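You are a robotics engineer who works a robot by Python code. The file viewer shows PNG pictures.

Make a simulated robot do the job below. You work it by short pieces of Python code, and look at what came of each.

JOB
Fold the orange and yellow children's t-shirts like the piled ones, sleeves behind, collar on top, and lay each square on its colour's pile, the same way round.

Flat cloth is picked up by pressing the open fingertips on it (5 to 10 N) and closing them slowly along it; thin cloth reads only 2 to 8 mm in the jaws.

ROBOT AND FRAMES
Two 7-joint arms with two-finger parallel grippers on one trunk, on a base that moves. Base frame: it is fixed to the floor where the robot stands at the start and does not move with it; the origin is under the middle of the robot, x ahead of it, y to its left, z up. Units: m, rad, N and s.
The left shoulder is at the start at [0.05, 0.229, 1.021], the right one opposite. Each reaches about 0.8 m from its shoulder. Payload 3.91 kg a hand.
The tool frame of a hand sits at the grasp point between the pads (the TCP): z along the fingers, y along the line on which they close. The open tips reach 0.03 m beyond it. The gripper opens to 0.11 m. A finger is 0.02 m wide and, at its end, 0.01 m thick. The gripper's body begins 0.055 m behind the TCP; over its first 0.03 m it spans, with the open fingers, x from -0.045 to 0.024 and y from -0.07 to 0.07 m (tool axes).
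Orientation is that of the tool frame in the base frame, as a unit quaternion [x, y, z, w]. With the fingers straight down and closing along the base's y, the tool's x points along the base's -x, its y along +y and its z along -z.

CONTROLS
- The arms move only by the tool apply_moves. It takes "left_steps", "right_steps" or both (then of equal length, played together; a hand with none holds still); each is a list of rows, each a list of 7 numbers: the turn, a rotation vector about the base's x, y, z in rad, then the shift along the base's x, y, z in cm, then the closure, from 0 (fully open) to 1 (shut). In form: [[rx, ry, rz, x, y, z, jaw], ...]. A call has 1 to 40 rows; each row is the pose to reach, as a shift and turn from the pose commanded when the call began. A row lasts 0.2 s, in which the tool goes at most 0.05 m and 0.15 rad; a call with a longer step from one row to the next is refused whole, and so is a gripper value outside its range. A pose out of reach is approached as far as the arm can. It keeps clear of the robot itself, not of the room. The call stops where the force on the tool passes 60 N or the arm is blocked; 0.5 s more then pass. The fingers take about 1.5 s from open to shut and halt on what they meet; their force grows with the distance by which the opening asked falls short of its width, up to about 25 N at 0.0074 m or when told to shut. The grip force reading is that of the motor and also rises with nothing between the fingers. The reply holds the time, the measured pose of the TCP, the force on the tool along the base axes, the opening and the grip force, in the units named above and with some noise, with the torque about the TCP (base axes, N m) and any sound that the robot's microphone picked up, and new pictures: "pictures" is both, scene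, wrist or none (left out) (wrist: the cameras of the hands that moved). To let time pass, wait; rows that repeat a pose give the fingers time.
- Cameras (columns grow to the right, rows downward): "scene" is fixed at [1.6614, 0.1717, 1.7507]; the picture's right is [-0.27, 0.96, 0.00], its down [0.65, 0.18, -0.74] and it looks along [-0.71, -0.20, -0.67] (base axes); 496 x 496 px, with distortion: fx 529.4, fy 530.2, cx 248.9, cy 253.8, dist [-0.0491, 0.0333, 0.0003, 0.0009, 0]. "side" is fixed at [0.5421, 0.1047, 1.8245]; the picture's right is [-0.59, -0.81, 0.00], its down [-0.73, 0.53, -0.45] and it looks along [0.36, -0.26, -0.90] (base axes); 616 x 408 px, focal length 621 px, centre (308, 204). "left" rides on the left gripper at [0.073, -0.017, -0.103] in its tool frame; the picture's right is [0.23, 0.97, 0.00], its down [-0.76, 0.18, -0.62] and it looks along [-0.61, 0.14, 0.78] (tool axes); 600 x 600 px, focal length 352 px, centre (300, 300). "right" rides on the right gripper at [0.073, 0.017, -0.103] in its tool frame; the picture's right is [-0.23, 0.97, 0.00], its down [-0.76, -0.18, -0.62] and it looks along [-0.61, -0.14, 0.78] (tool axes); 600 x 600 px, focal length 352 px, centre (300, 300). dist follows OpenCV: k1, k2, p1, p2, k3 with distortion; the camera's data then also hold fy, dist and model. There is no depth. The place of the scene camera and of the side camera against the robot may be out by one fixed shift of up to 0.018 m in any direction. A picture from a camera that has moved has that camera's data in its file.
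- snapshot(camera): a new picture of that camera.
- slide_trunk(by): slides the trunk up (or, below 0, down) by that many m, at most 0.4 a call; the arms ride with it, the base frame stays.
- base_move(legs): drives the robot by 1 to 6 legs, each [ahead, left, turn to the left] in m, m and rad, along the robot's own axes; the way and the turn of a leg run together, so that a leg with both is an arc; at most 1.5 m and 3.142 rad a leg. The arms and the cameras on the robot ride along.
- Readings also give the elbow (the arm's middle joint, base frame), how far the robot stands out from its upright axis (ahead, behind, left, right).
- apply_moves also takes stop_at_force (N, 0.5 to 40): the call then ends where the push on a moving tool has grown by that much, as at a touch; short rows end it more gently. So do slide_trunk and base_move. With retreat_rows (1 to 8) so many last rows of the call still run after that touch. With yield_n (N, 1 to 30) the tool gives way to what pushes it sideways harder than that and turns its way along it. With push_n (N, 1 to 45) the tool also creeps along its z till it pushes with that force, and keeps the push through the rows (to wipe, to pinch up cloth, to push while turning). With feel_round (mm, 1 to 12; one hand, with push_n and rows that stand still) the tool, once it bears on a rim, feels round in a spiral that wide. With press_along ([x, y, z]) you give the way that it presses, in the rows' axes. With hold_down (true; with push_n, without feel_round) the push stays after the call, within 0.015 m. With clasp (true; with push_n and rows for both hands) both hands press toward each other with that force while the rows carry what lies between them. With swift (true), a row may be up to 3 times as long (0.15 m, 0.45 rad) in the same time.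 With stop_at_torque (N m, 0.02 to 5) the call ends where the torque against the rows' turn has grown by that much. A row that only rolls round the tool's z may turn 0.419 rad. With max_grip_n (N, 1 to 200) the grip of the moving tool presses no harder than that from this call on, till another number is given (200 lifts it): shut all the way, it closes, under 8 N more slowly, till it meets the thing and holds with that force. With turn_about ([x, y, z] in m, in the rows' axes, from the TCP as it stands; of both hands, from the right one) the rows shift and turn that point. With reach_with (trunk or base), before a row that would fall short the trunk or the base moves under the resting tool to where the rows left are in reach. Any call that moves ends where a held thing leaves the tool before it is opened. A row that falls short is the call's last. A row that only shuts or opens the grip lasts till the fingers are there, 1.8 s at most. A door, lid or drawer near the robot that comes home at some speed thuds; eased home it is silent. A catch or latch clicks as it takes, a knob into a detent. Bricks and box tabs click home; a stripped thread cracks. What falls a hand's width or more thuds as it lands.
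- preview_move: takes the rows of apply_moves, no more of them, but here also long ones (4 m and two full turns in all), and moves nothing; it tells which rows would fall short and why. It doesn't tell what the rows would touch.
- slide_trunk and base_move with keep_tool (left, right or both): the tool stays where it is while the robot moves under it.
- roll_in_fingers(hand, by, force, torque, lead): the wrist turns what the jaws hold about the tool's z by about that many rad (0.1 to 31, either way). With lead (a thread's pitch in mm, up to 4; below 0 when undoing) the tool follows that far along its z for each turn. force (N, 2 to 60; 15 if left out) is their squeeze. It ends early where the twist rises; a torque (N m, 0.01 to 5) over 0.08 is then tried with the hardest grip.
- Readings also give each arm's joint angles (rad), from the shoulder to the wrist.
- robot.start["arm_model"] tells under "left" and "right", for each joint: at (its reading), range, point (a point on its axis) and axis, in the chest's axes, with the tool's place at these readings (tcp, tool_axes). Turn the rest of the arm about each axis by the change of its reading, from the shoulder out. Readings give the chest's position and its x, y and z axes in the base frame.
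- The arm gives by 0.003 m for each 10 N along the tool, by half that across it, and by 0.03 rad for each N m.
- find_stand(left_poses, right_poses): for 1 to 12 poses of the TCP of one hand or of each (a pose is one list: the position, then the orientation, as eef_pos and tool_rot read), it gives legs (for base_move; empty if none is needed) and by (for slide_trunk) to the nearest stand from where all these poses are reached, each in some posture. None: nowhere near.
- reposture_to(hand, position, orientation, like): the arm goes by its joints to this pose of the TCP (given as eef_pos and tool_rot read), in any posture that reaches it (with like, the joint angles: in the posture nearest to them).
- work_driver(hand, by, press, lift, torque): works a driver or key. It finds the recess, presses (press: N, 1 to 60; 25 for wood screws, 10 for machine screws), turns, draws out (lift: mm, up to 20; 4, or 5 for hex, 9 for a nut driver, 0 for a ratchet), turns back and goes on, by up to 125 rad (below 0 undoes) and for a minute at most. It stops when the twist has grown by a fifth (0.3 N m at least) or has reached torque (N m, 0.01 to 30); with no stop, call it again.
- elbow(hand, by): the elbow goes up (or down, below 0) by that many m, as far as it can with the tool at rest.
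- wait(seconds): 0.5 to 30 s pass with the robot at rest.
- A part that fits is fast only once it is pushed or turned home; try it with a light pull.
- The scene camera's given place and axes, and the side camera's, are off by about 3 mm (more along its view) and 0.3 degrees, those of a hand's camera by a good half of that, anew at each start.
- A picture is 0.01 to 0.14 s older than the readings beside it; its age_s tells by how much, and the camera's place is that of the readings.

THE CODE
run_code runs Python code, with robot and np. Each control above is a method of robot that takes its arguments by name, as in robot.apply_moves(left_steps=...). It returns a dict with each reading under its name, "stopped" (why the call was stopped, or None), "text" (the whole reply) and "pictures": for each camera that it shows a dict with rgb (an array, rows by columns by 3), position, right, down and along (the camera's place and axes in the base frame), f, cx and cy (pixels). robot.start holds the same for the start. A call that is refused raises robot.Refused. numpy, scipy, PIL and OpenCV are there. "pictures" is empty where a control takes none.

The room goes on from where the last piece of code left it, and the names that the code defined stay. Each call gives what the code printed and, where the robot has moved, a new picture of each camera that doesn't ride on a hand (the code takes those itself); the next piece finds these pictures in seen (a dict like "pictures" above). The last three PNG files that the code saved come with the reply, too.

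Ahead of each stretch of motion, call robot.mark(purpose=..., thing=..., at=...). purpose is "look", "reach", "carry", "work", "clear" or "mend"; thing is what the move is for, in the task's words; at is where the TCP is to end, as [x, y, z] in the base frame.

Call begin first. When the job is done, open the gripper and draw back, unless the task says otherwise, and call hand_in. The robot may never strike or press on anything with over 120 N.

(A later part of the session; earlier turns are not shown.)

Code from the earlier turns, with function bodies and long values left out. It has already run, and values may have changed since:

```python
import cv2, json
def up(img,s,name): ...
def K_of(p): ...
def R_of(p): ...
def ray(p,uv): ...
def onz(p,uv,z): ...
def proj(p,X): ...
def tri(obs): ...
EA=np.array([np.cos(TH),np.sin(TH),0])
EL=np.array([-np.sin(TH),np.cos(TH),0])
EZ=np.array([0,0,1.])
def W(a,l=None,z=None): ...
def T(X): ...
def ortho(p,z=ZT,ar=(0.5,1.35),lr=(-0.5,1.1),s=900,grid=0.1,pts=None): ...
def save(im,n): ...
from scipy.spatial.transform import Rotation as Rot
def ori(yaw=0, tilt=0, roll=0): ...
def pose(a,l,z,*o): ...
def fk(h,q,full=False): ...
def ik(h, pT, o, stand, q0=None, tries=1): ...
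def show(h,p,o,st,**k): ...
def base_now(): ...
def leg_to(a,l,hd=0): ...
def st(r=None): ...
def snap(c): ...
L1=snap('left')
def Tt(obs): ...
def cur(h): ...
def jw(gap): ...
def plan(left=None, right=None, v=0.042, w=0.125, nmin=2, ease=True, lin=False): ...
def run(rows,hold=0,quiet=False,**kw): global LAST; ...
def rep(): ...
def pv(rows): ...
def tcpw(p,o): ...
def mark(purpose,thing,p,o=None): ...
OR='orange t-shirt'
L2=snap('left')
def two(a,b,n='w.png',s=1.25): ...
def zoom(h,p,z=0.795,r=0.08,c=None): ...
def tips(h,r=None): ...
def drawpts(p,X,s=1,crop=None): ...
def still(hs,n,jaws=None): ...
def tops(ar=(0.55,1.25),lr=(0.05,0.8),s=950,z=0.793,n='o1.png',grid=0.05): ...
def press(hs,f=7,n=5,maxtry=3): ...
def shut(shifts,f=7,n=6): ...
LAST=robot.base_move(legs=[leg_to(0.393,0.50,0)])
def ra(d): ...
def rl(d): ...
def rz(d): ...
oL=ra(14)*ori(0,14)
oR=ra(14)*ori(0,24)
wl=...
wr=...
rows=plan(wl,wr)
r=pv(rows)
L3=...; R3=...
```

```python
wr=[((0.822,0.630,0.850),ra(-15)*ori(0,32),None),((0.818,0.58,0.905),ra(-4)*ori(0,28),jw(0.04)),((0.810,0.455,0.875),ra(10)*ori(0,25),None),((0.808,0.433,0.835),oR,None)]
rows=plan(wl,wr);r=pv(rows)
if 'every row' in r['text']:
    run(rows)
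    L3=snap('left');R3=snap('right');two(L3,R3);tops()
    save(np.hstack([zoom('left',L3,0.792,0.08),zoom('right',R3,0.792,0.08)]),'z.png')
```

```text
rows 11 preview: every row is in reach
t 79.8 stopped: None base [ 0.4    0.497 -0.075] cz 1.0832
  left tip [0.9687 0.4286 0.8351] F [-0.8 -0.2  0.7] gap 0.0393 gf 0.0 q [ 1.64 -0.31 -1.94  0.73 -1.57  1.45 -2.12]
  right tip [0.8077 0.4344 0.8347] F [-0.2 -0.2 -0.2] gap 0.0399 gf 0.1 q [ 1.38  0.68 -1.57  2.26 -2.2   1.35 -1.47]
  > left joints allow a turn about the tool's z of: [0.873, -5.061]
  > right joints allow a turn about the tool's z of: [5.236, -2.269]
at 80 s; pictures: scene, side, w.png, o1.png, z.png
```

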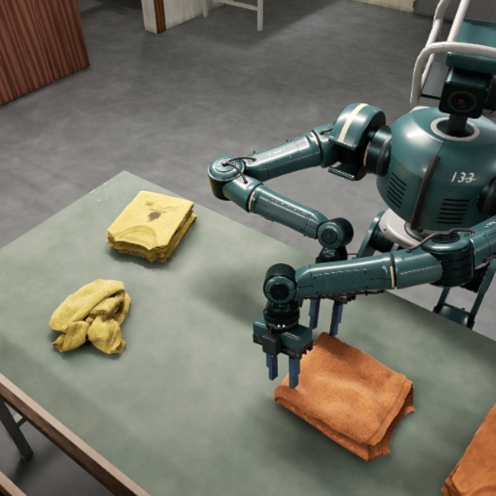

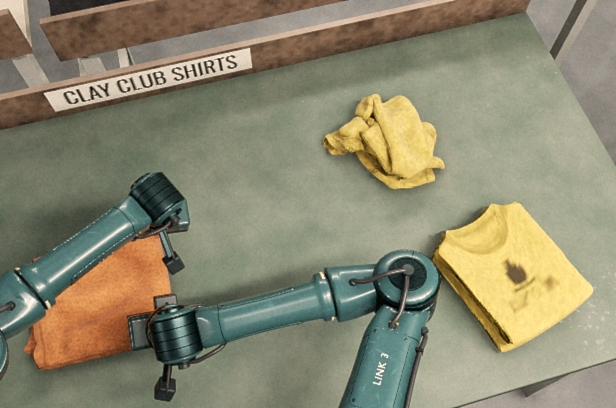

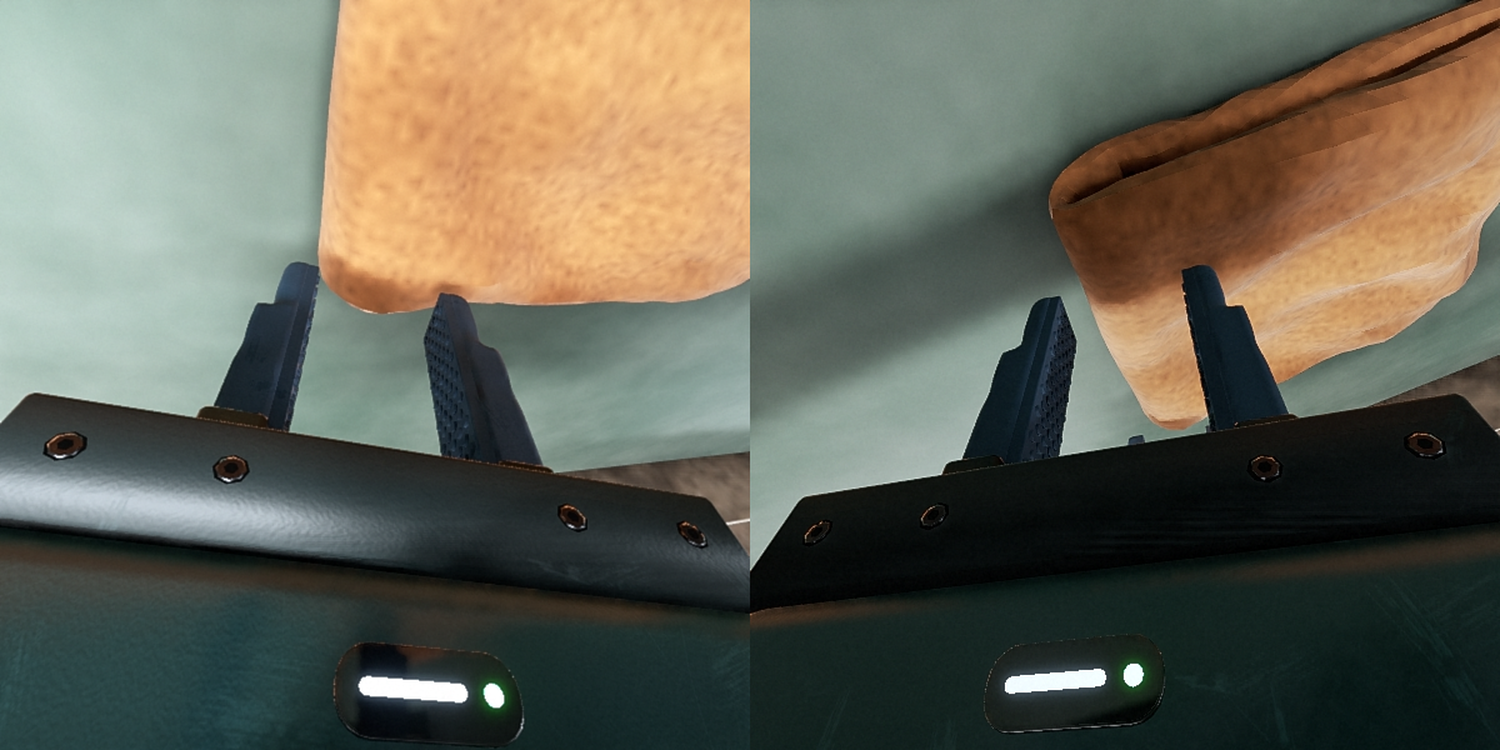

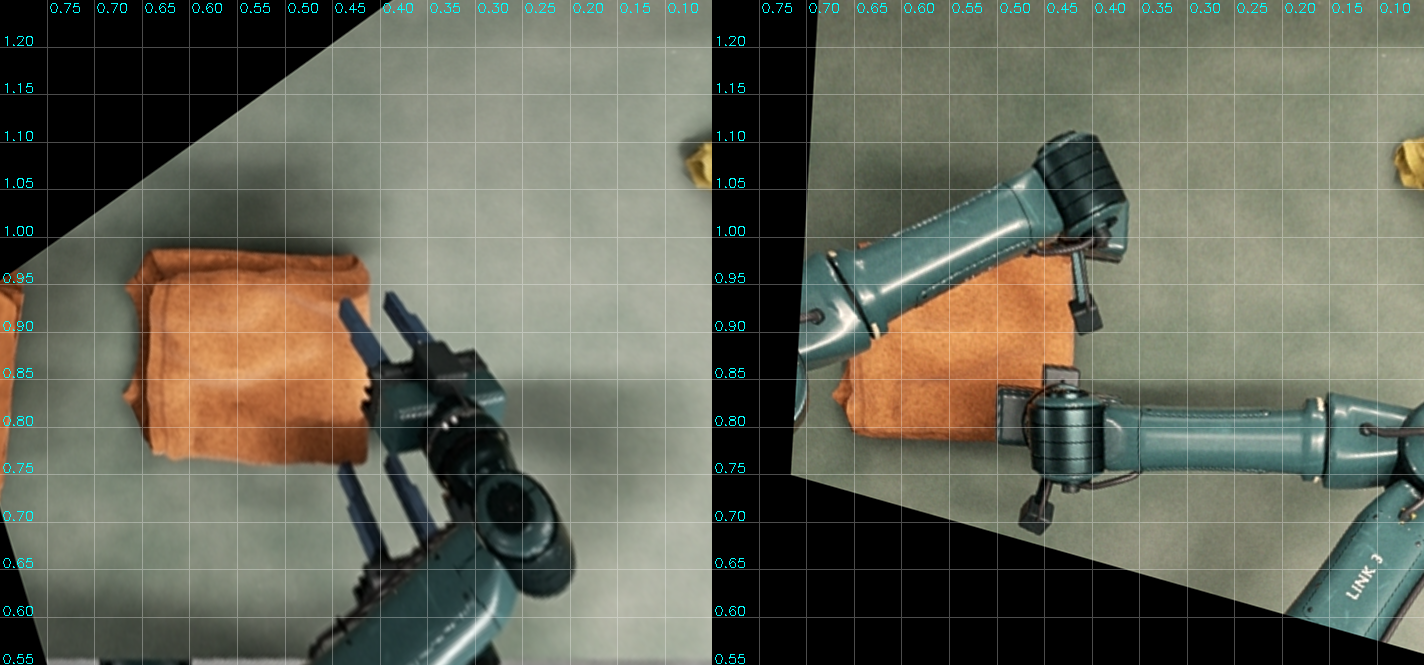

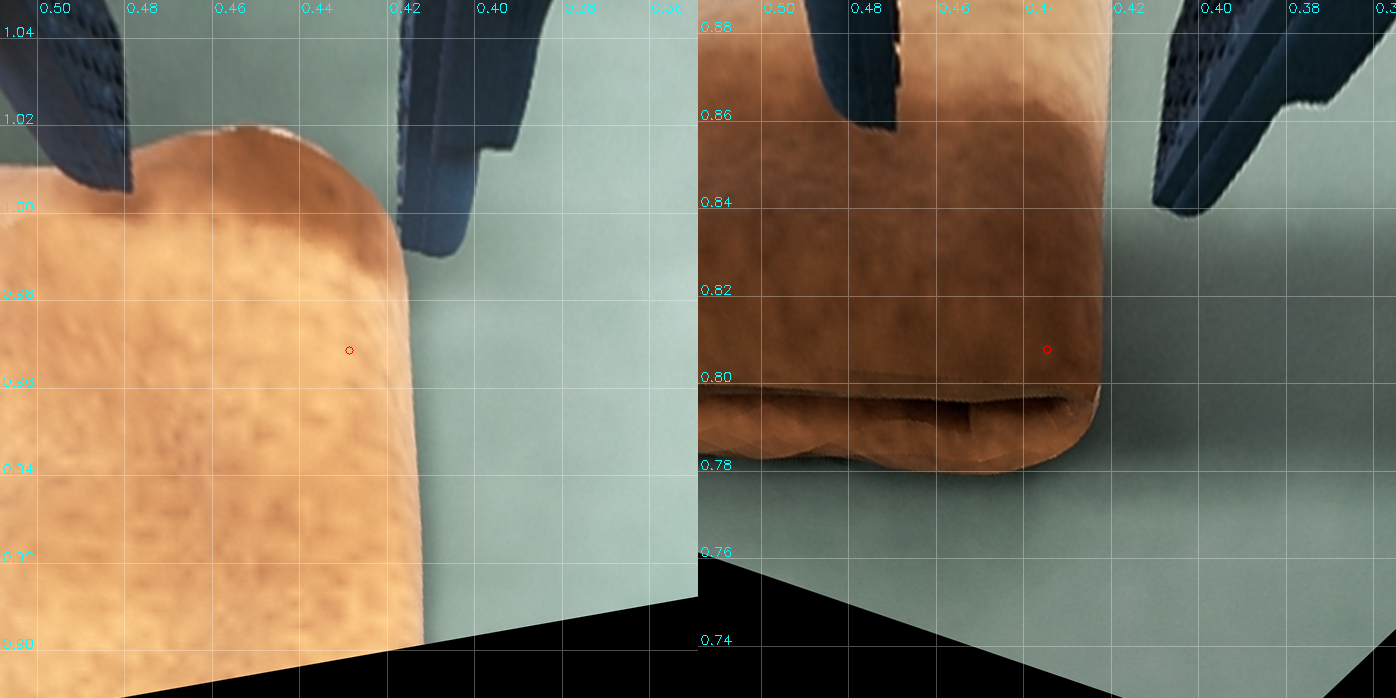

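```python
run(plan(left=[((0.972,0.429,0.795),oL,None)],right=[((0.809,0.437,0.794),oR,None)],v=0.022),quiet=True)
ok=press(['left','right'],f=6);rep()
L3=snap('left');R3=snap('right');two(L3,R3,'w0.png')
if ok: shut({'left':(0,0.011,0),'right':(0,0.011,0)},f=6,n=7)
L3=snap('left');R3=snap('right');two(L3,R3);tops()
```

```text
t 82.3 stopped: None base [ 0.4    0.497 -0.075] cz 1.0833
  left tip [0.9711 0.4287 0.7911] F [-1.8 -0.2  7.6] gap 0.0389 gf 0.1 q [ 1.54 -0.34 -1.98  0.65 -1.61  1.38 -2.14]
  right tip [0.8091 0.4369 0.7893] F [ 0.2 -1.1  5.4] gap 0.0399 gf 0.1 q [ 1.28  0.67 -1.64  2.2  -2.34  1.28 -1.46]
  > left_mean force: [-1.15, -0.11, 2.63]
  > right_mean force: [-0.67, -0.6, 3.21]
  > left joints allow a turn about the tool's z of: [0.873, -5.061]
  > right joints allow a turn about the tool's z of: [5.236, -2.269]
t 84.5 stopped: None base [ 0.4    0.497 -0.075] cz 1.083
  left tip [0.9708 0.4385 0.7921] F [-1.6 -2.   6.3] gap 0.0082 gf 22.0 q [ 1.56 -0.3  -1.98  0.73 -1.61  1.38 -2.11]
  right tip [0.8092 0.4475 0.7905] F [ 0.2 -2.   6.9] gap 0.0086 gf 22.3 q [ 1.28  0.64 -1.63  2.19 -2.33  1.29 -1.45]
  > left_mean force: [-2.21, -1.65, 7.25]
  > right_mean force: [-0.38, -2.01, 7.18]
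  > left joints allow a turn about the tool's z of: [0.873, -5.061]
  > right joints allow a turn about the tool's z of: [5.236, -2.269]
at 86 s; pictures: scene, side, w0.png, w.png, o1.png
```

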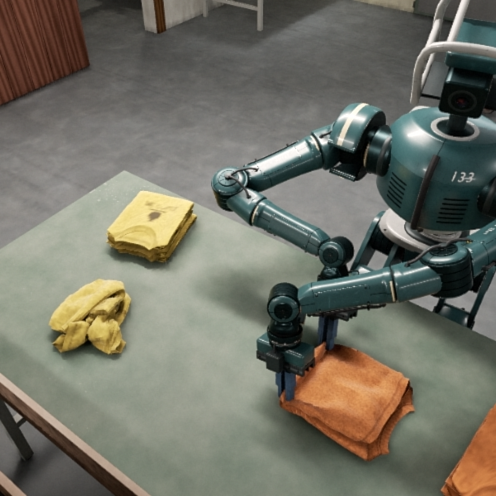

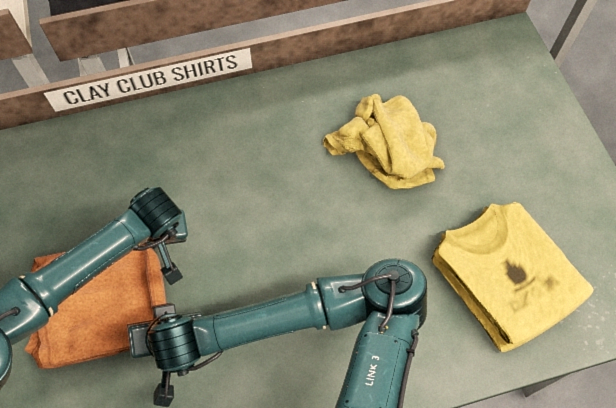

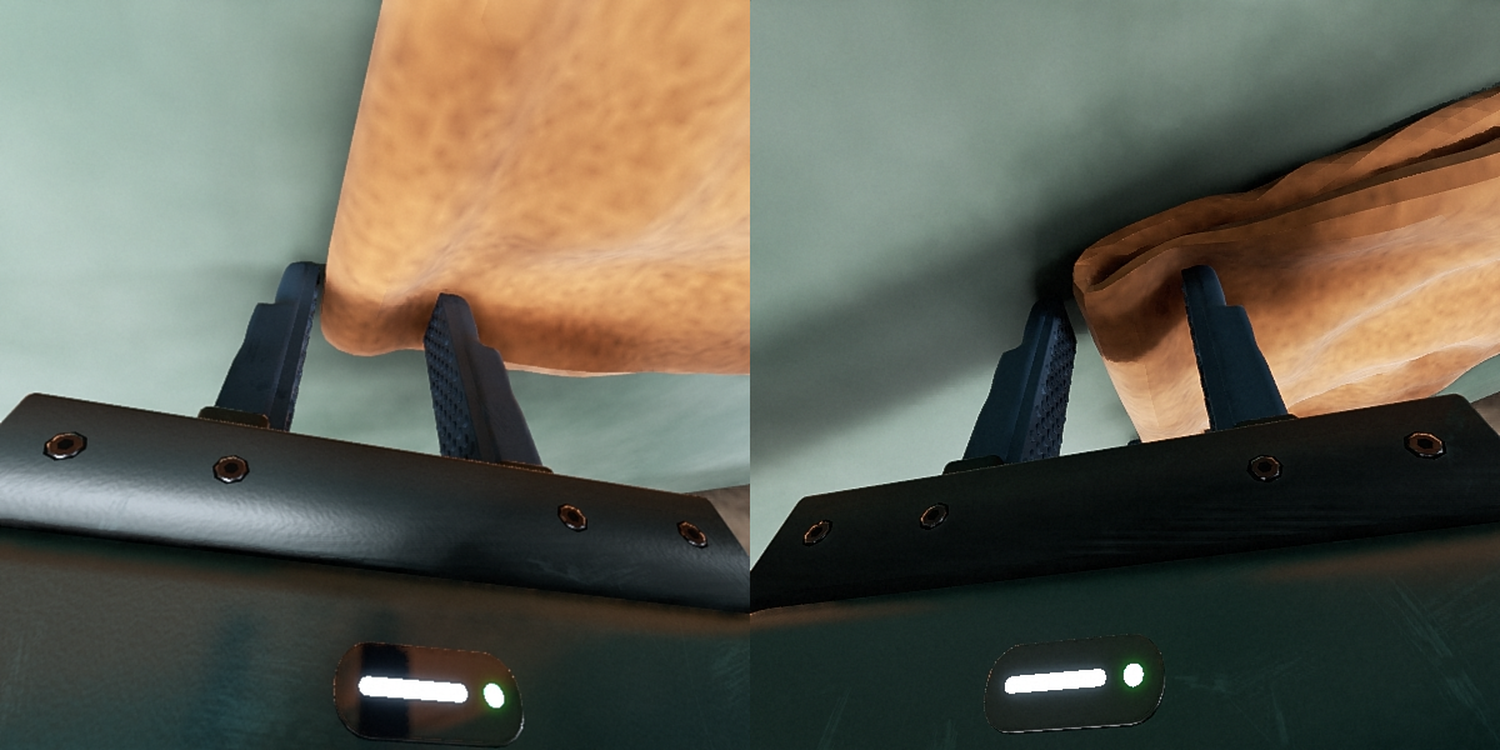

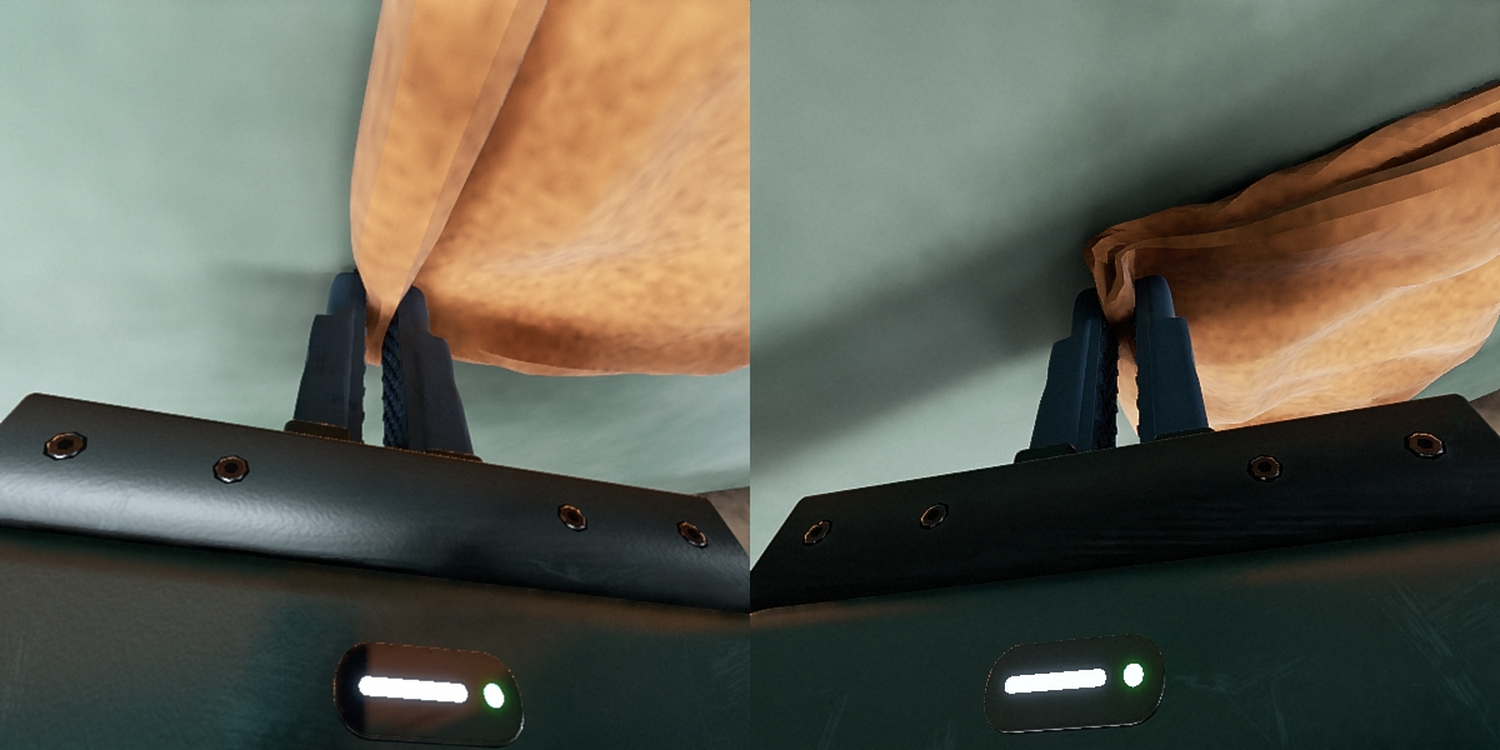

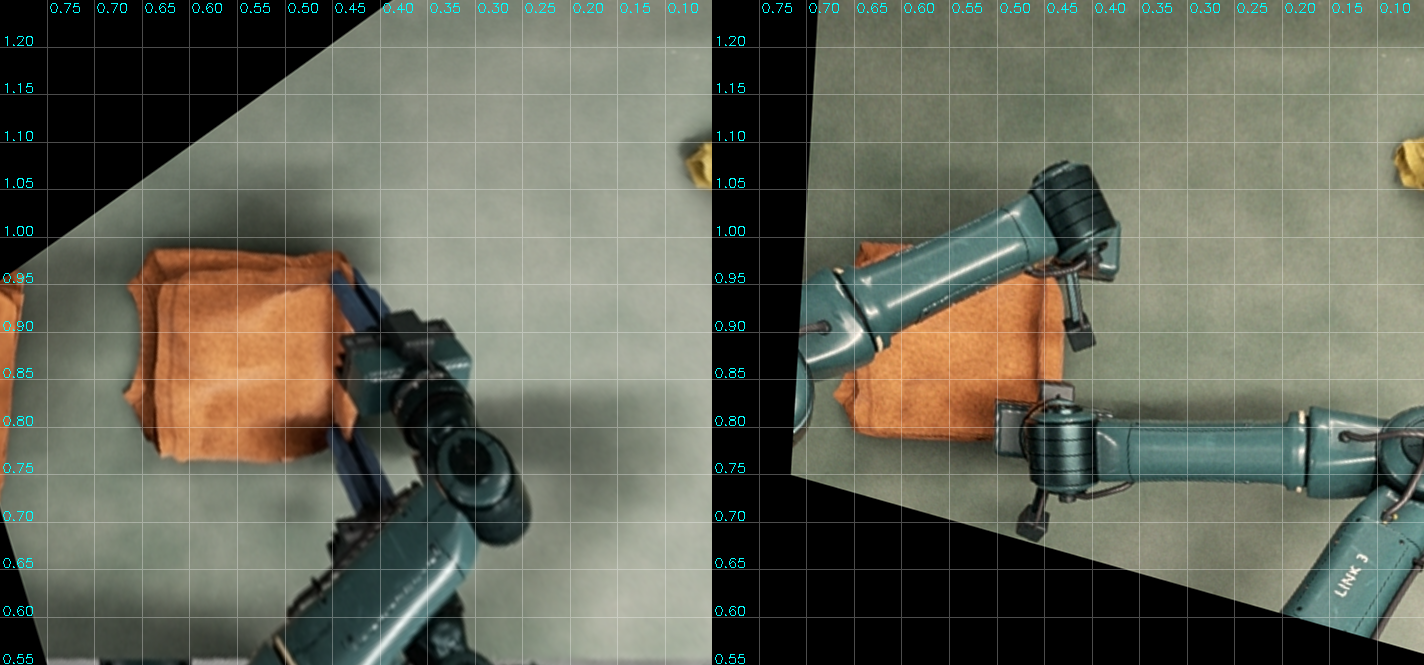

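```python
for n,u1,u2 in [('tipR',(346.3,324.3),(466/1.25,272/1.25)),('tipL',(411.8,340),(555/1.25,299/1.25)),('cornR',(326.3,308),(431/1.25,238/1.25))]:
    print(n,Tt([(L1,u1),(L2,u2)]))
save(np.hstack([ortho(L1,0.828,(0.7,1.06),(0.72,1.06),2000,0.05),ortho(L2,0.828,(0.7,1.06),(0.72,1.06),2000,0.05)]),'o1.png')
def oz(yaw,roll,tilt): return rz(yaw)*ra(roll)*ori(0,tilt)
# roll<0: fingers point to -l before the yaw, i.e. to +a after +90
for stn in [(0.28,0.76,0,1.10),(0.28,0.70,0,1.10)]:
    for h,l,tl in [('left',0.965,14),('right',0.803,24)]:
        q0=LAST[h+'_joint angles']
        for a,z,ro in [(1.02,1.10,-25),(0.9,0.98,-45),(0.775,0.85,-70)]:
            e,er,q,el=ik(h,(a,l,z),oz(85,ro,tl),stn,q0=q0);q0=q
            print(stn,h,a,z,ro,'err %.3f %.2f'%(e,er),np.round(q,2),np.round(el,2))
```

```text
tipR (array([1.0007, 0.8188, 0.8318]), [array([0.1, 0. ]), array([-0.1, -0. ])])
tipL (array([1.0073, 0.9259, 0.8351]), [array([0.6, 0.2]), array([-0.7, -0.2])])
cornR (array([0.9696, 0.7736, 0.8406]), [array([-3.7, -0.6]), array([4.1, 0.6])])
(0.28, 0.76, 0, 1.1) left 1.02 1.1 -25 err 0.012 0.06 [ 1.84 -0.03 -1.64  0.13 -1.75  1.36 -1.45] [0.63 0.96 1.18]
(0.28, 0.76, 0, 1.1) left 0.9 0.98 -45 err 0.000 0.00 [ 1.83  0.65 -1.89  1.67 -2.21  1.19 -0.35] [0.58 1.16 1.16]
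(0.28, 0.76, 0, 1.1) left 0.775 0.85 -70 err 0.012 0.12 [ 1.84  0.4  -2.54  2.11 -2.83  1.51  0.79] [0.61 1.1  1.16]
(0.28, 0.76, 0, 1.1) right 1.02 1.1 -25 err 0.051 0.53 [ 2.17 -0.07 -2.51  1.13 -1.57  0.23 -2.97] [0.59 0.56 1.26]
(0.28, 0.76, 0, 1.1) right 0.9 0.98 -45 err 0.000 0.00 [ 2.2  -0.07 -2.53  1.43 -1.8   0.26 -2.89] [0.59 0.56 1.27]
(0.28, 0.76, 0, 1.1) right 0.775 0.85 -70 err 0.007 0.08 [ 1.91 -0.23 -2.54  1.86 -2.83  1.24 -1.99] [0.62 0.61 1.18]
(0.28, 0.7, 0, 1.1) left 1.02 1.1 -25 err 0.011 0.05 [ 1.85  0.06 -1.73  0.13 -1.64  1.34 -1.54] [0.63 0.93 1.18]
(0.28, 0.7, 0, 1.1) left 0.9 0.98 -45 err 0.000 0.00 [ 1.92  0.78 -2.02  1.68 -2.17  1.06 -0.42] [0.55 1.13 1.17]
(0.28, 0.7, 0, 1.1) left 0.775 0.85 -70 err 0.019 0.22 [ 1.88  0.61 -2.54  2.12 -2.83  1.4   0.65] [0.58 1.1  1.16]
(0.28, 0.7, 0, 1.1) right 1.02 1.1 -25 err 0.056 0.54 [ 2.11 -0.15 -2.41  1.01 -1.57  0.32 -2.97] [0.6  0.53 1.24]
(0.28, 0.7, 0, 1.1) right 0.9 0.98 -45 err 0.001 0.01 [ 2.17 -0.24 -2.54  1.28 -1.6   0.28 -2.97] [0.59 0.56 1.26]
(0.28, 0.7, 0, 1.1) right 0.775 0.85 -70 err 0.000 0.00 [ 1.87 -0.35 -2.54  1.71 -2.83  1.19 -1.96] [0.61 0.59 1.17]
at 86 s; pictures: o1.png
```

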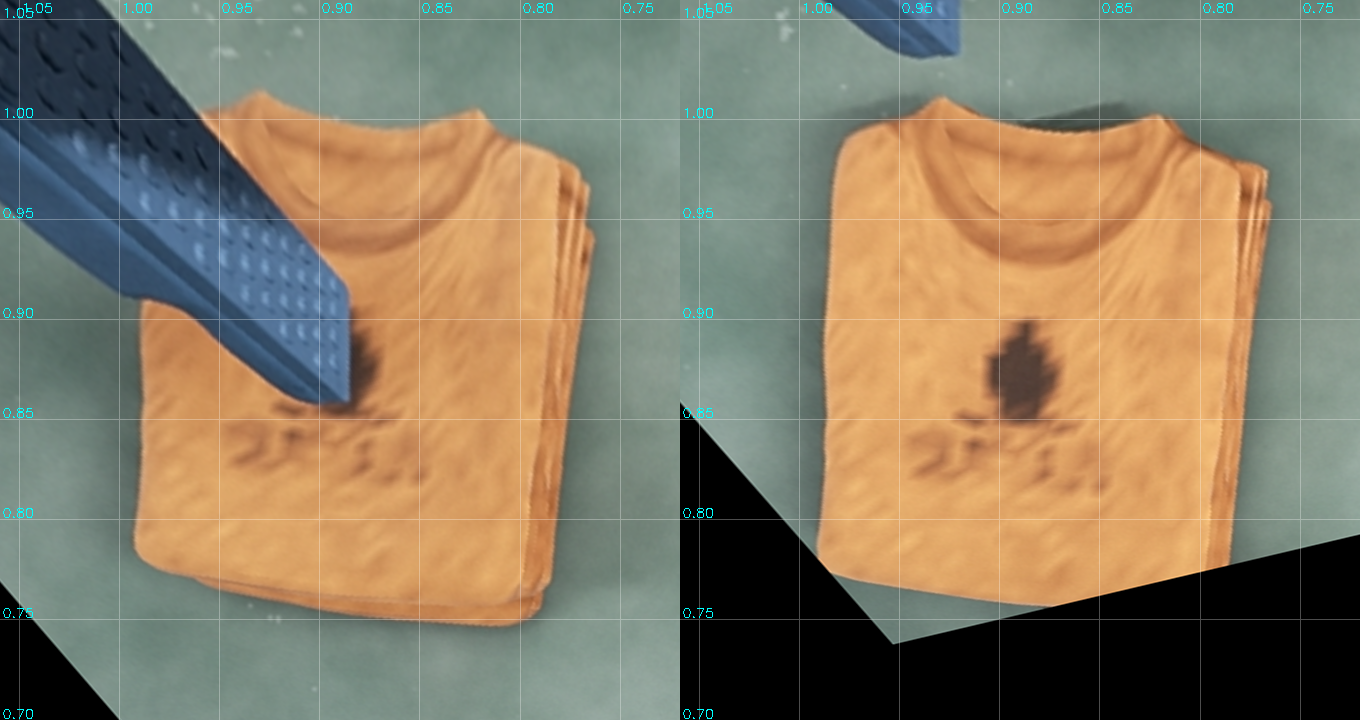

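```python
def pair(c,yaw,roll,tl=14,tr=24,half=0.081):
    u=np.array([np.cos(np.radians(yaw)),np.sin(np.radians(yaw)),0]);c=np.array(c,float)
    return (c+half*u,oz(yaw,roll,tl),1),(c-half*u,oz(yaw,roll,tr),1)
def pairs(lst):
    P=[pair(*x) for x in lst];return [p[0] for p in P],[p[1] for p in P]
b=base_now()
for sa,sl in [(0.34,0.86),(0.34,0.78),(0.30,0.86),(0.38,0.82)]:
  for r0,r1,tl,tr in [(-60,-65,14,24),(-70,-70,5,14),(-50,-65,5,14)]:
    d=np.array([sa-b[0],sl-b[1],0])
    lst=[((0.89,0.50,0.90),0,5,14,24),((0.89,0.58,1.03),0,-15,14,24),((0.90,0.57,1.12),30,r0*0.7,tl,tr),
         (np.array((1.02,0.876,1.12))-d,86,r0,tl,tr),(np.array((0.93,0.882,1.0))-d,86,(r0+r1)/2,tl,tr),(np.array((0.78,0.893,0.85))-d,86,r1,tl,tr)]
    wl,wr=pairs(lst);rows=plan(wl,wr,v=0.045,w=0.14)
    print(sa,sl,r0,r1,tl,tr,end=' ');pv(rows)
```

```text
0.34 0.86 -60 -65 14 24 rows 29 preview: right hand would fall short: row 19, 20, 26, 27, 28, 29 (row 19: joint 3, 7 at its end (1 is at the shoulder); short by 0.011 m and 0.052 rad; another posture of the arm reaches the last pose; with reach_with the robot looks for a place from which the rows are in reach)
0.34 0.86 -70 -70 5 14 rows 29 preview: right hand would fall short: row 28, 29 (row 28: joint 3, 5 at its end (1 is at the shoulder); short by 0.032 m and 0.017 rad; another posture of the arm reaches the last pose; with reach_with the robot looks for a place from which the rows are in reach)
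0.34 0.86 -50 -65 5 14 rows 28 preview: right hand would fall short: row 16, 17, 18, 19, 20 (row 16: joint 7 at its end (1 is at the shoulder); short by 0.025 m and 0.07 rad; another posture of the arm reaches the last pose; with reach_with the robot looks for a place from which the rows are in reach)
0.34 0.78 -60 -65 14 24 rows 29 preview: right hand would fall short: row 19 (row 19: joint 7 at its end (1 is at the shoulder); short by 0.019 m and 0.105 rad; another posture of the arm reaches the last pose; with reach_with the robot looks for a place from which the rows are in reach)
0.34 0.78 -70 -70 5 14 rows 29 preview: left hand would fall short: row 25, 26, 27, 28, 29 (row 25: joint 3, 5 at its end (1 is at the shoulder); short by 0.013 m and 0.017 rad; another posture of the arm reaches the last pose; with reach_with the robot looks for a place from which the rows are in reach)
0.34 0.78 -50 -65 5 14 rows 28 preview: left hand would fall short: row 26, 27, 28 (row 26: joint 3, 5 at its end (1 is at the shoulder); short by 0.03 m and 0.017 rad; another posture of the arm reaches the last pose; with reach_with the robot looks for a place from which the rows are in reach)
right hand would fall short: row 16, 17, 18, 19, 20 (row 16: joint 7 at its end (1 is at the shoulder); short by 0.022 m and 0.07 rad; another posture of the arm reaches the last pose; with reach_with the robot looks for a place from which the rows are in reach)
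0.3 0.86 -60 -65 14 24 rows 30 preview: right hand would fall short: row 19, 20, 21, 27, 28, 29, 30 (row 19: joint 3, 7 at its end (1 is at the shoulder); short by 0.026 m and 0.07 rad; another posture of the arm reaches the last pose; with reach_with the robot looks for a place from which the rows are in reach)
0.3 0.86 -70 -70 5 14 rows 30 preview: right hand would fall short: row 27, 28, 29, 30 (row 27: joint 3, 5 at its end (1 is at the shoulder); short by 0.012 m and 0.017 rad; another posture of the arm reaches the last pose; with reach_with the robot looks for a place from which the rows are in reach)
0.3 0.86 -50 -65 5 14 rows 29 preview: right hand would fall short: row 16, 17, 18, 19, 20, 21, 22, 29 (row 16: joint 7 at its end (1 is at the shoulder); short by 0.012 m and 0.035 rad; another posture of the arm reaches the last pose; with reach_with the robot looks for a place from which the rows are in reach)
0.38 0.82 -60 -65 14 24 rows 29 preview: right hand would fall short: row 26, 27, 28, 29 (row 26: joint 5 at its end (1 is at the shoulder); short by 0.034 m and 0.017 rad; another posture of the arm reaches the last pose; with reach_with the robot looks for a place from which the rows are in reach)
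0.38 0.82 -70 -70 5 14 rows 29 preview: left hand would fall short: row 27, 28, 29 (row 27: joint 3, 5 at its end (1 is at the shoulder); short by 0.045 m and 0.0 rad; another posture of the arm reaches the last pose; with reach_with the robot looks for a place from which the rows are in reach)
0.38 0.82 -50 -65 5 14 rows 28 preview: left hand would fall short: row 27, 28 (row 27: joint 3, 4, 5 at its end (1 is at the shoulder); short by 0.021 m and 0.017 rad; the last pose is in reach with the trunk moved by 0.05 m; with reach_with the robot looks for a place from which the rows are in reach)
right hand would fall short: row 16, 17, 18, 19, 20 (row 16: joint 7 at its end (1 is at the shoulder); short by 0.007 m and 0.035 rad; another posture of the arm reaches the last pose; with reach_with the robot looks for a place from which the rows are in reach)
at 86 s; pictures: scene, side
```

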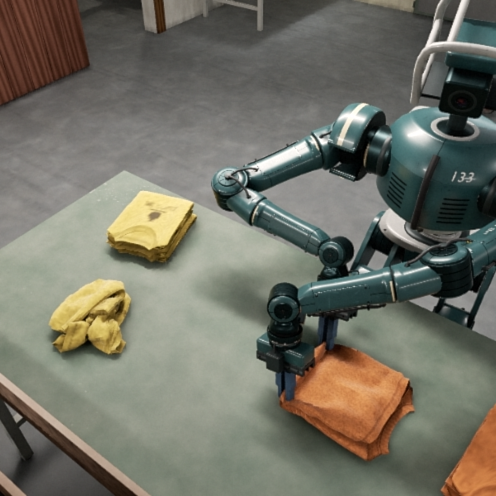

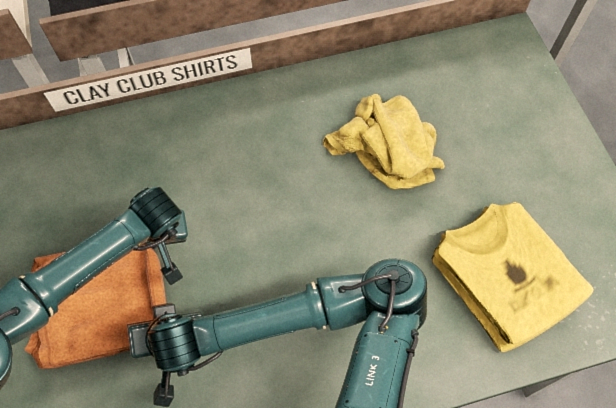

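```python
for sa,sl in [(0.34,0.80),(0.31,0.80),(0.36,0.78)]:
  for r0,r1,tl,tr in [(-70,-55,14,24),(-70,-60,10,20),(-66,-58,8,18)]:
    d=np.array([sa-b[0],sl-b[1],0])
    lst=[((0.89,0.50,0.90),0,5,14,24),((0.89,0.58,1.03),0,-15,14,24),((0.90,0.57,1.12),30,r0*0.7,tl,tr),
         (np.array((1.02,0.876,1.12))-d,86,r0,tl,tr),(np.array((0.93,0.882,1.0))-d,86,(r0+r1)/2,tl,tr),(np.array((0.78,0.893,0.85))-d,86,r1,tl,tr)]
    wl,wr=pairs(lst);rows=plan(wl,wr,v=0.045,w=0.14)
    print(sa,sl,r0,r1,tl,tr,robot.preview_move(**rows)['text'][:130])
```

```text
0.34 0.8 -70 -55 14 24 right hand would fall short: row 29 (row 29: joint 5 at its end (1 is at the shoulder); short by 0.006 m and 0.0 rad; another post
0.34 0.8 -70 -60 10 20 every row is in reach
0.34 0.8 -66 -58 8 18 every row is in reach
0.31 0.8 -70 -55 14 24 right hand would fall short: row 29, 30 (row 29: joint 5 at its end (1 is at the shoulder); short by 0.013 m and 0.0 rad; another 
0.31 0.8 -70 -60 10 20 every row is in reach
0.31 0.8 -66 -58 8 18 every row is in reach
0.36 0.78 -70 -55 14 24 every row is in reach
0.36 0.78 -70 -60 10 20 left hand would fall short: row 29 (row 29: joint 3, 4, 5 at its end (1 is at the shoulder); short by 0.014 m and 0.0 rad; another
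0.36 0.78 -66 -58 8 18 left hand would fall short: row 29 (row 29: joint 3, 4, 5 at its end (1 is at the shoulder); short by 0.014 m and 0.0 rad; another
at 86 s; pictures: scene, side
```

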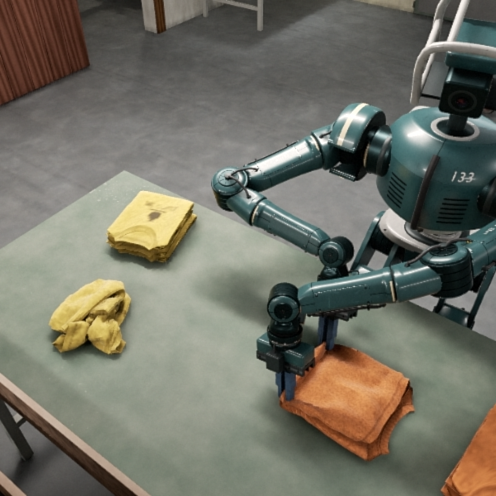

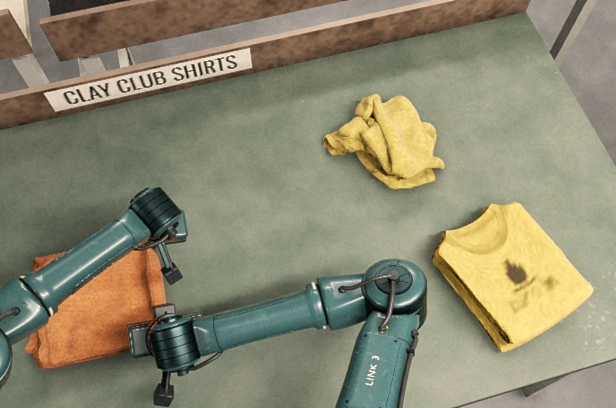

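```python
SA,SL=0.325,0.80
d=np.array([SA-b[0],SL-b[1],0])
mark('carry',OR,(0.78,0.89,0.85),oz(86,-60,15))
lst=[((0.89,0.462,0.835),0,12,14,24),((0.89,0.51,0.91),0,4,14,24),((0.89,0.585,1.03),0,-15,13,23),((0.91,0.575,1.115),30,-48,11,21),(np.array((1.01,0.876,1.125))-d,86,-68,10,20)]
wl,wr=pairs(lst);rows=plan(wl,wr,v=0.028,w=0.10);r=pv(rows)
if 'every row' in r['text']:
    run(rows)
    L3=snap('left');R3=snap('right');two(L3,R3)
    a_=snap('scene');b_=snap('side')
    save(np.hstack([cv2.resize(a_['rgb'][200:496,250:496],None,fx=2.8,fy=2.8,interpolation=cv2.INTER_CUBIC)[:820],cv2.resize(b_['rgb'][0:293,0:250],None,fx=2.8,fy=2.8,interpolation=cv2.INTER_CUBIC)[:820]]),'a.png')
```

```text
rows 31 preview: every row is in reach
t 92.3 stopped: None base [ 0.4    0.497 -0.075] cz 1.0801
  left tip [1.0913 0.6535 1.1221] F [-1.9 -4.1  1.8] gap 0.0065 gf 18.0 q [ 1.95  0.54 -1.72  1.54 -2.38  1.16 -0.31]
  right tip [1.0798 0.4934 1.1218] F [-0.6  2.6 -1.3] gap 0.0071 gf 18.6 q [ 2.29  0.22 -2.24  1.48 -2.16  0.55 -3.01]
  > left joints allow a turn about the tool's z of: [3.142, -3.84]
  > right joints allow a turn about the tool's z of: [6.283, -0.349]
at 94 s; pictures: scene, side, w.png, a.png
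```

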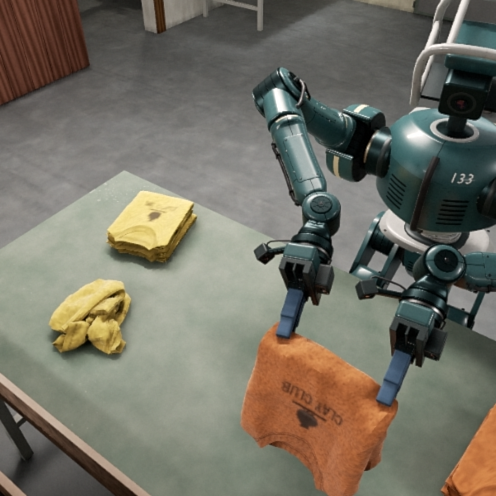

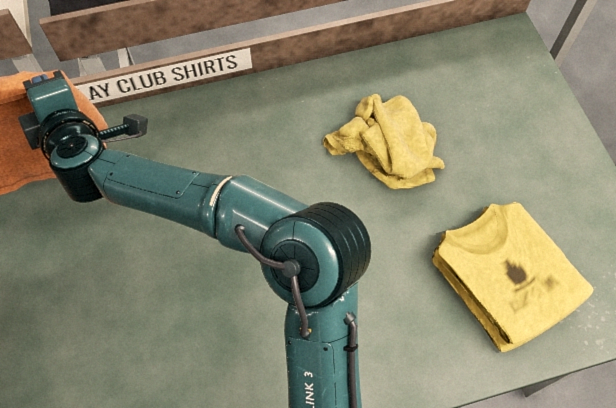

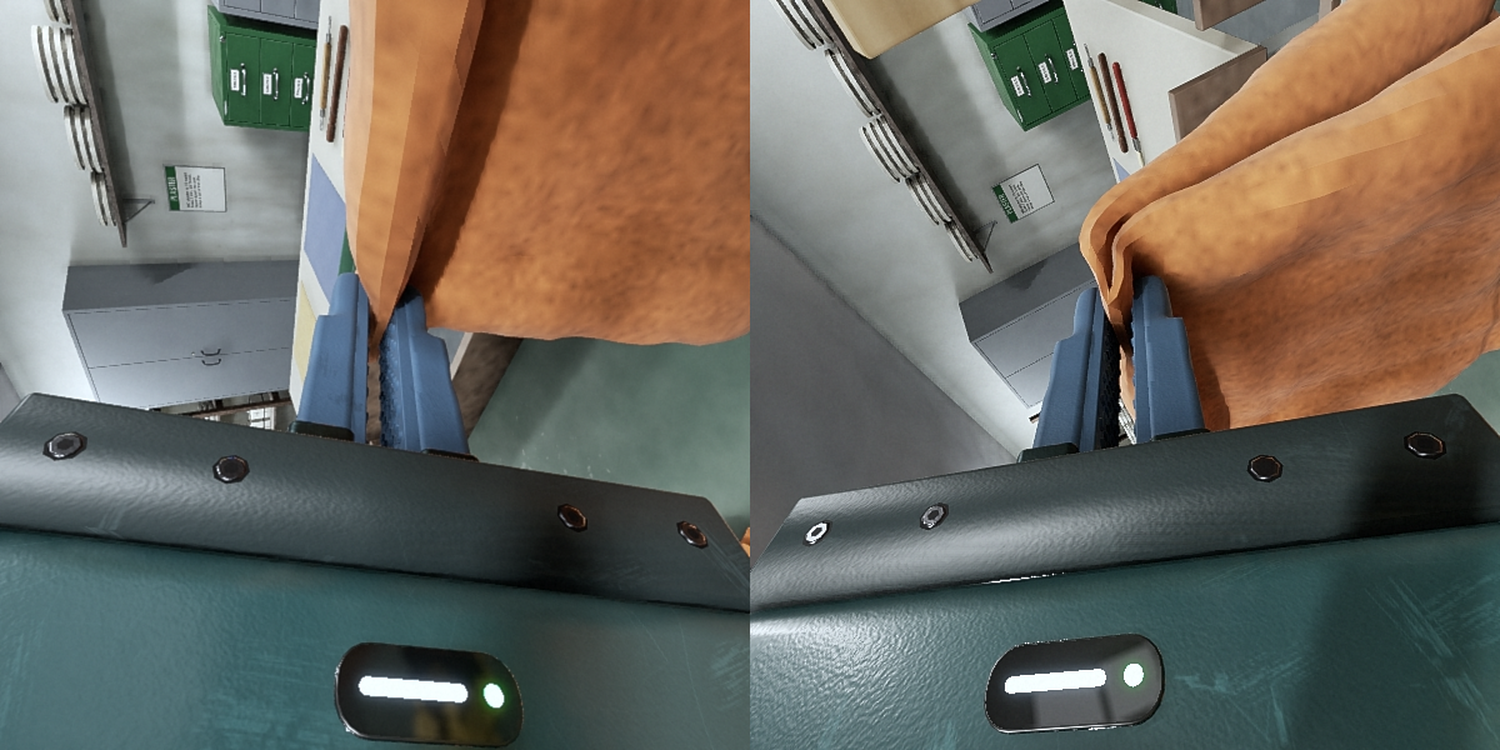

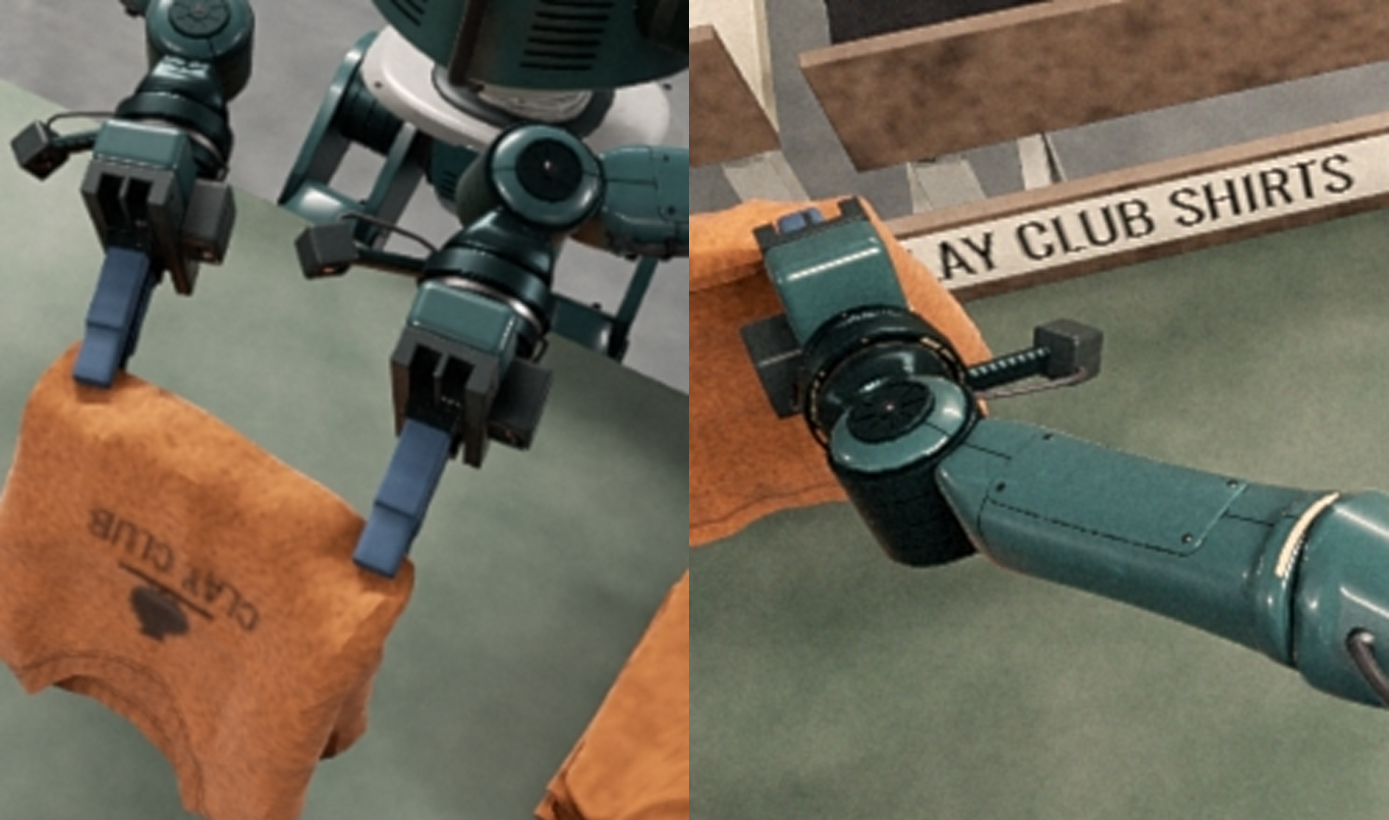

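```python
for z in [0.89,0.91,0.93,0.95]:
    print(z,'hem corner L',np.round(T(onz(a_,(369.6,469.6),z)),3),'collar tip R',np.round(T(onz(a_,(260,446.4),z)),3),'shoulder R',np.round(T(onz(a_,(241,425),z)),3),'hem(side)',np.round(T(onz(b_,[(2,193),(50,180)],z)),3).tolist())
print(Tt([(a_,(260,446.4)),(b_,(104,146))]))
save(np.hstack([drawpts(a_,np.r_[tips('left'),tips('right')],4,(230,300,420,496))[:780],drawpts(b_,np.r_[tips('left'),tips('right')],4,(0,40,160,236))[:780]]),'a.png')
```

```text
0.89 hem corner L [1.051 0.659 0.89 ] collar tip R [1.123 0.486 0.89 ] shoulder R [1.11  0.435 0.89 ] hem(side) [[1.081, 0.652, 0.89], [1.084, 0.572, 0.89]]
0.91 hem corner L [1.061 0.661 0.91 ] collar tip R [1.132 0.492 0.91 ] shoulder R [1.119 0.442 0.91 ] hem(side) [[1.068, 0.644, 0.91], [1.071, 0.565, 0.91]]
0.93 hem corner L [1.071 0.663 0.93 ] collar tip R [1.141 0.497 0.93 ] shoulder R [1.128 0.449 0.93 ] hem(side) [[1.055, 0.637, 0.93], [1.058, 0.559, 0.93]]
0.95 hem corner L [1.082 0.664 0.95 ] collar tip R [1.15  0.503 0.95 ] shoulder R [1.137 0.456 0.95 ] hem(side) [[1.042, 0.629, 0.95], [1.045, 0.553, 0.95]]
(array([1.1252, 0.4795, 0.889 ]), [array([-3.6, -0.9]), array([-3. ,  2.1])])
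at 94 s; pictures: a.png
```

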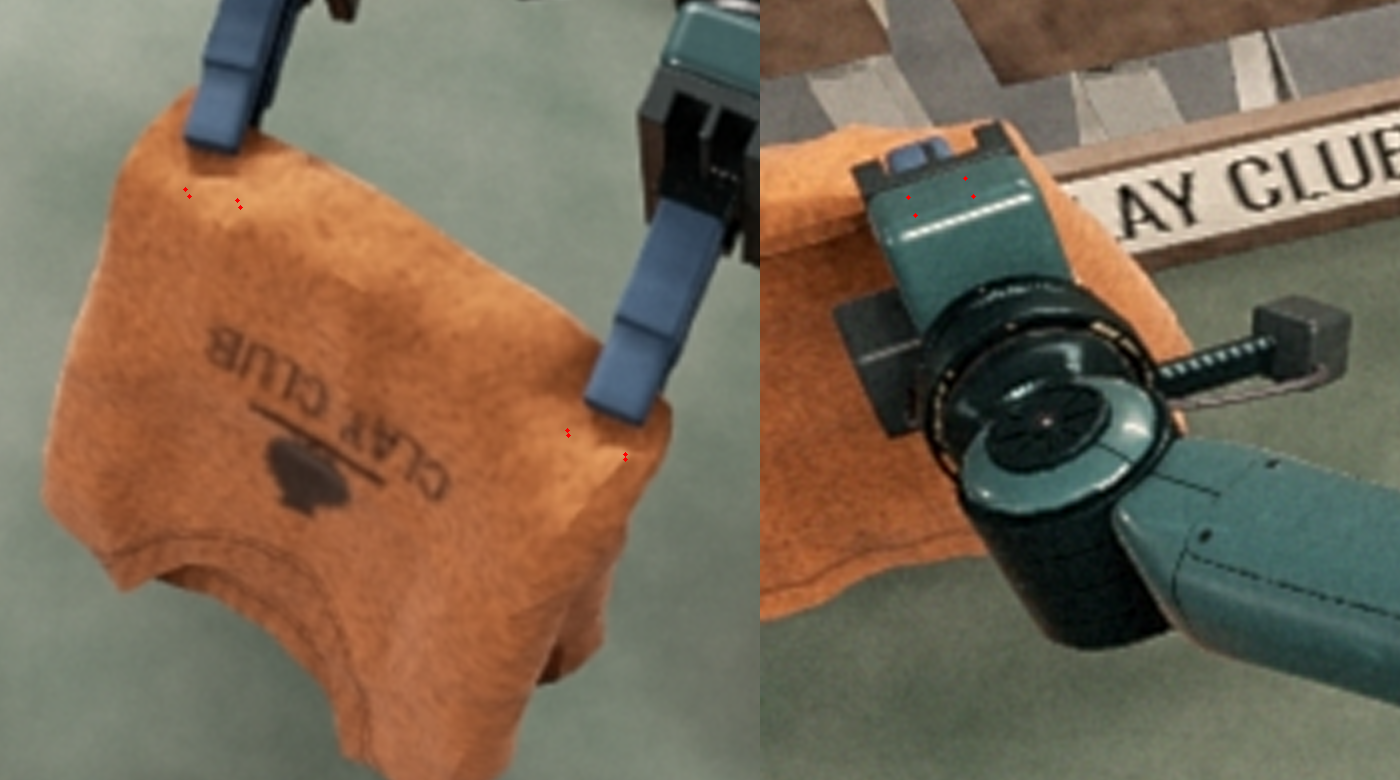

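```python
LAST=robot.base_move(legs=[leg_to(0.34,0.812,0)]);rep()
for r0,r1,tl,tr in [(-68,-58,12,22),(-70,-60,10,20),(-72,-58,8,18)]:
    lst=[((1.038,0.889,1.05),86,r0,10,20,0.080),((0.95,0.890,1.003),86,r0+2,10,20,0.080),((0.86,0.892,0.93),86,(r0+r1)/2,tl,tr,0.080),((0.80,0.893,0.875),86,r1,tl,tr,0.080),((0.775,0.894,0.853),86,r1,tl,tr,0.080)]
    wl,wr=pairs(lst);rows=plan(wl,wr,v=0.025,w=0.1);r=pv(rows)
L3=snap('left');R3=snap('right');two(L3,R3)
```

```text
t 101.4 stopped: None base [0.34  0.819 0.326] cz 1.08
  left tip [1.03   0.9771 1.1224] F [-2.2 -3.8  1.7] gap 0.0065 gf 18.2 q [ 1.95  0.54 -1.72  1.54 -2.38  1.16 -0.31]
  right tip [1.0187 0.8172 1.1217] F [-0.6  2.8 -1.3] gap 0.0071 gf 18.7 q [ 2.29  0.22 -2.24  1.48 -2.16  0.55 -3.01]
rows 18 preview: every row is in reach
rows 18 preview: every row is in reach
rows 18 preview: every row is in reach
at 103 s; pictures: scene, side, w.png
```

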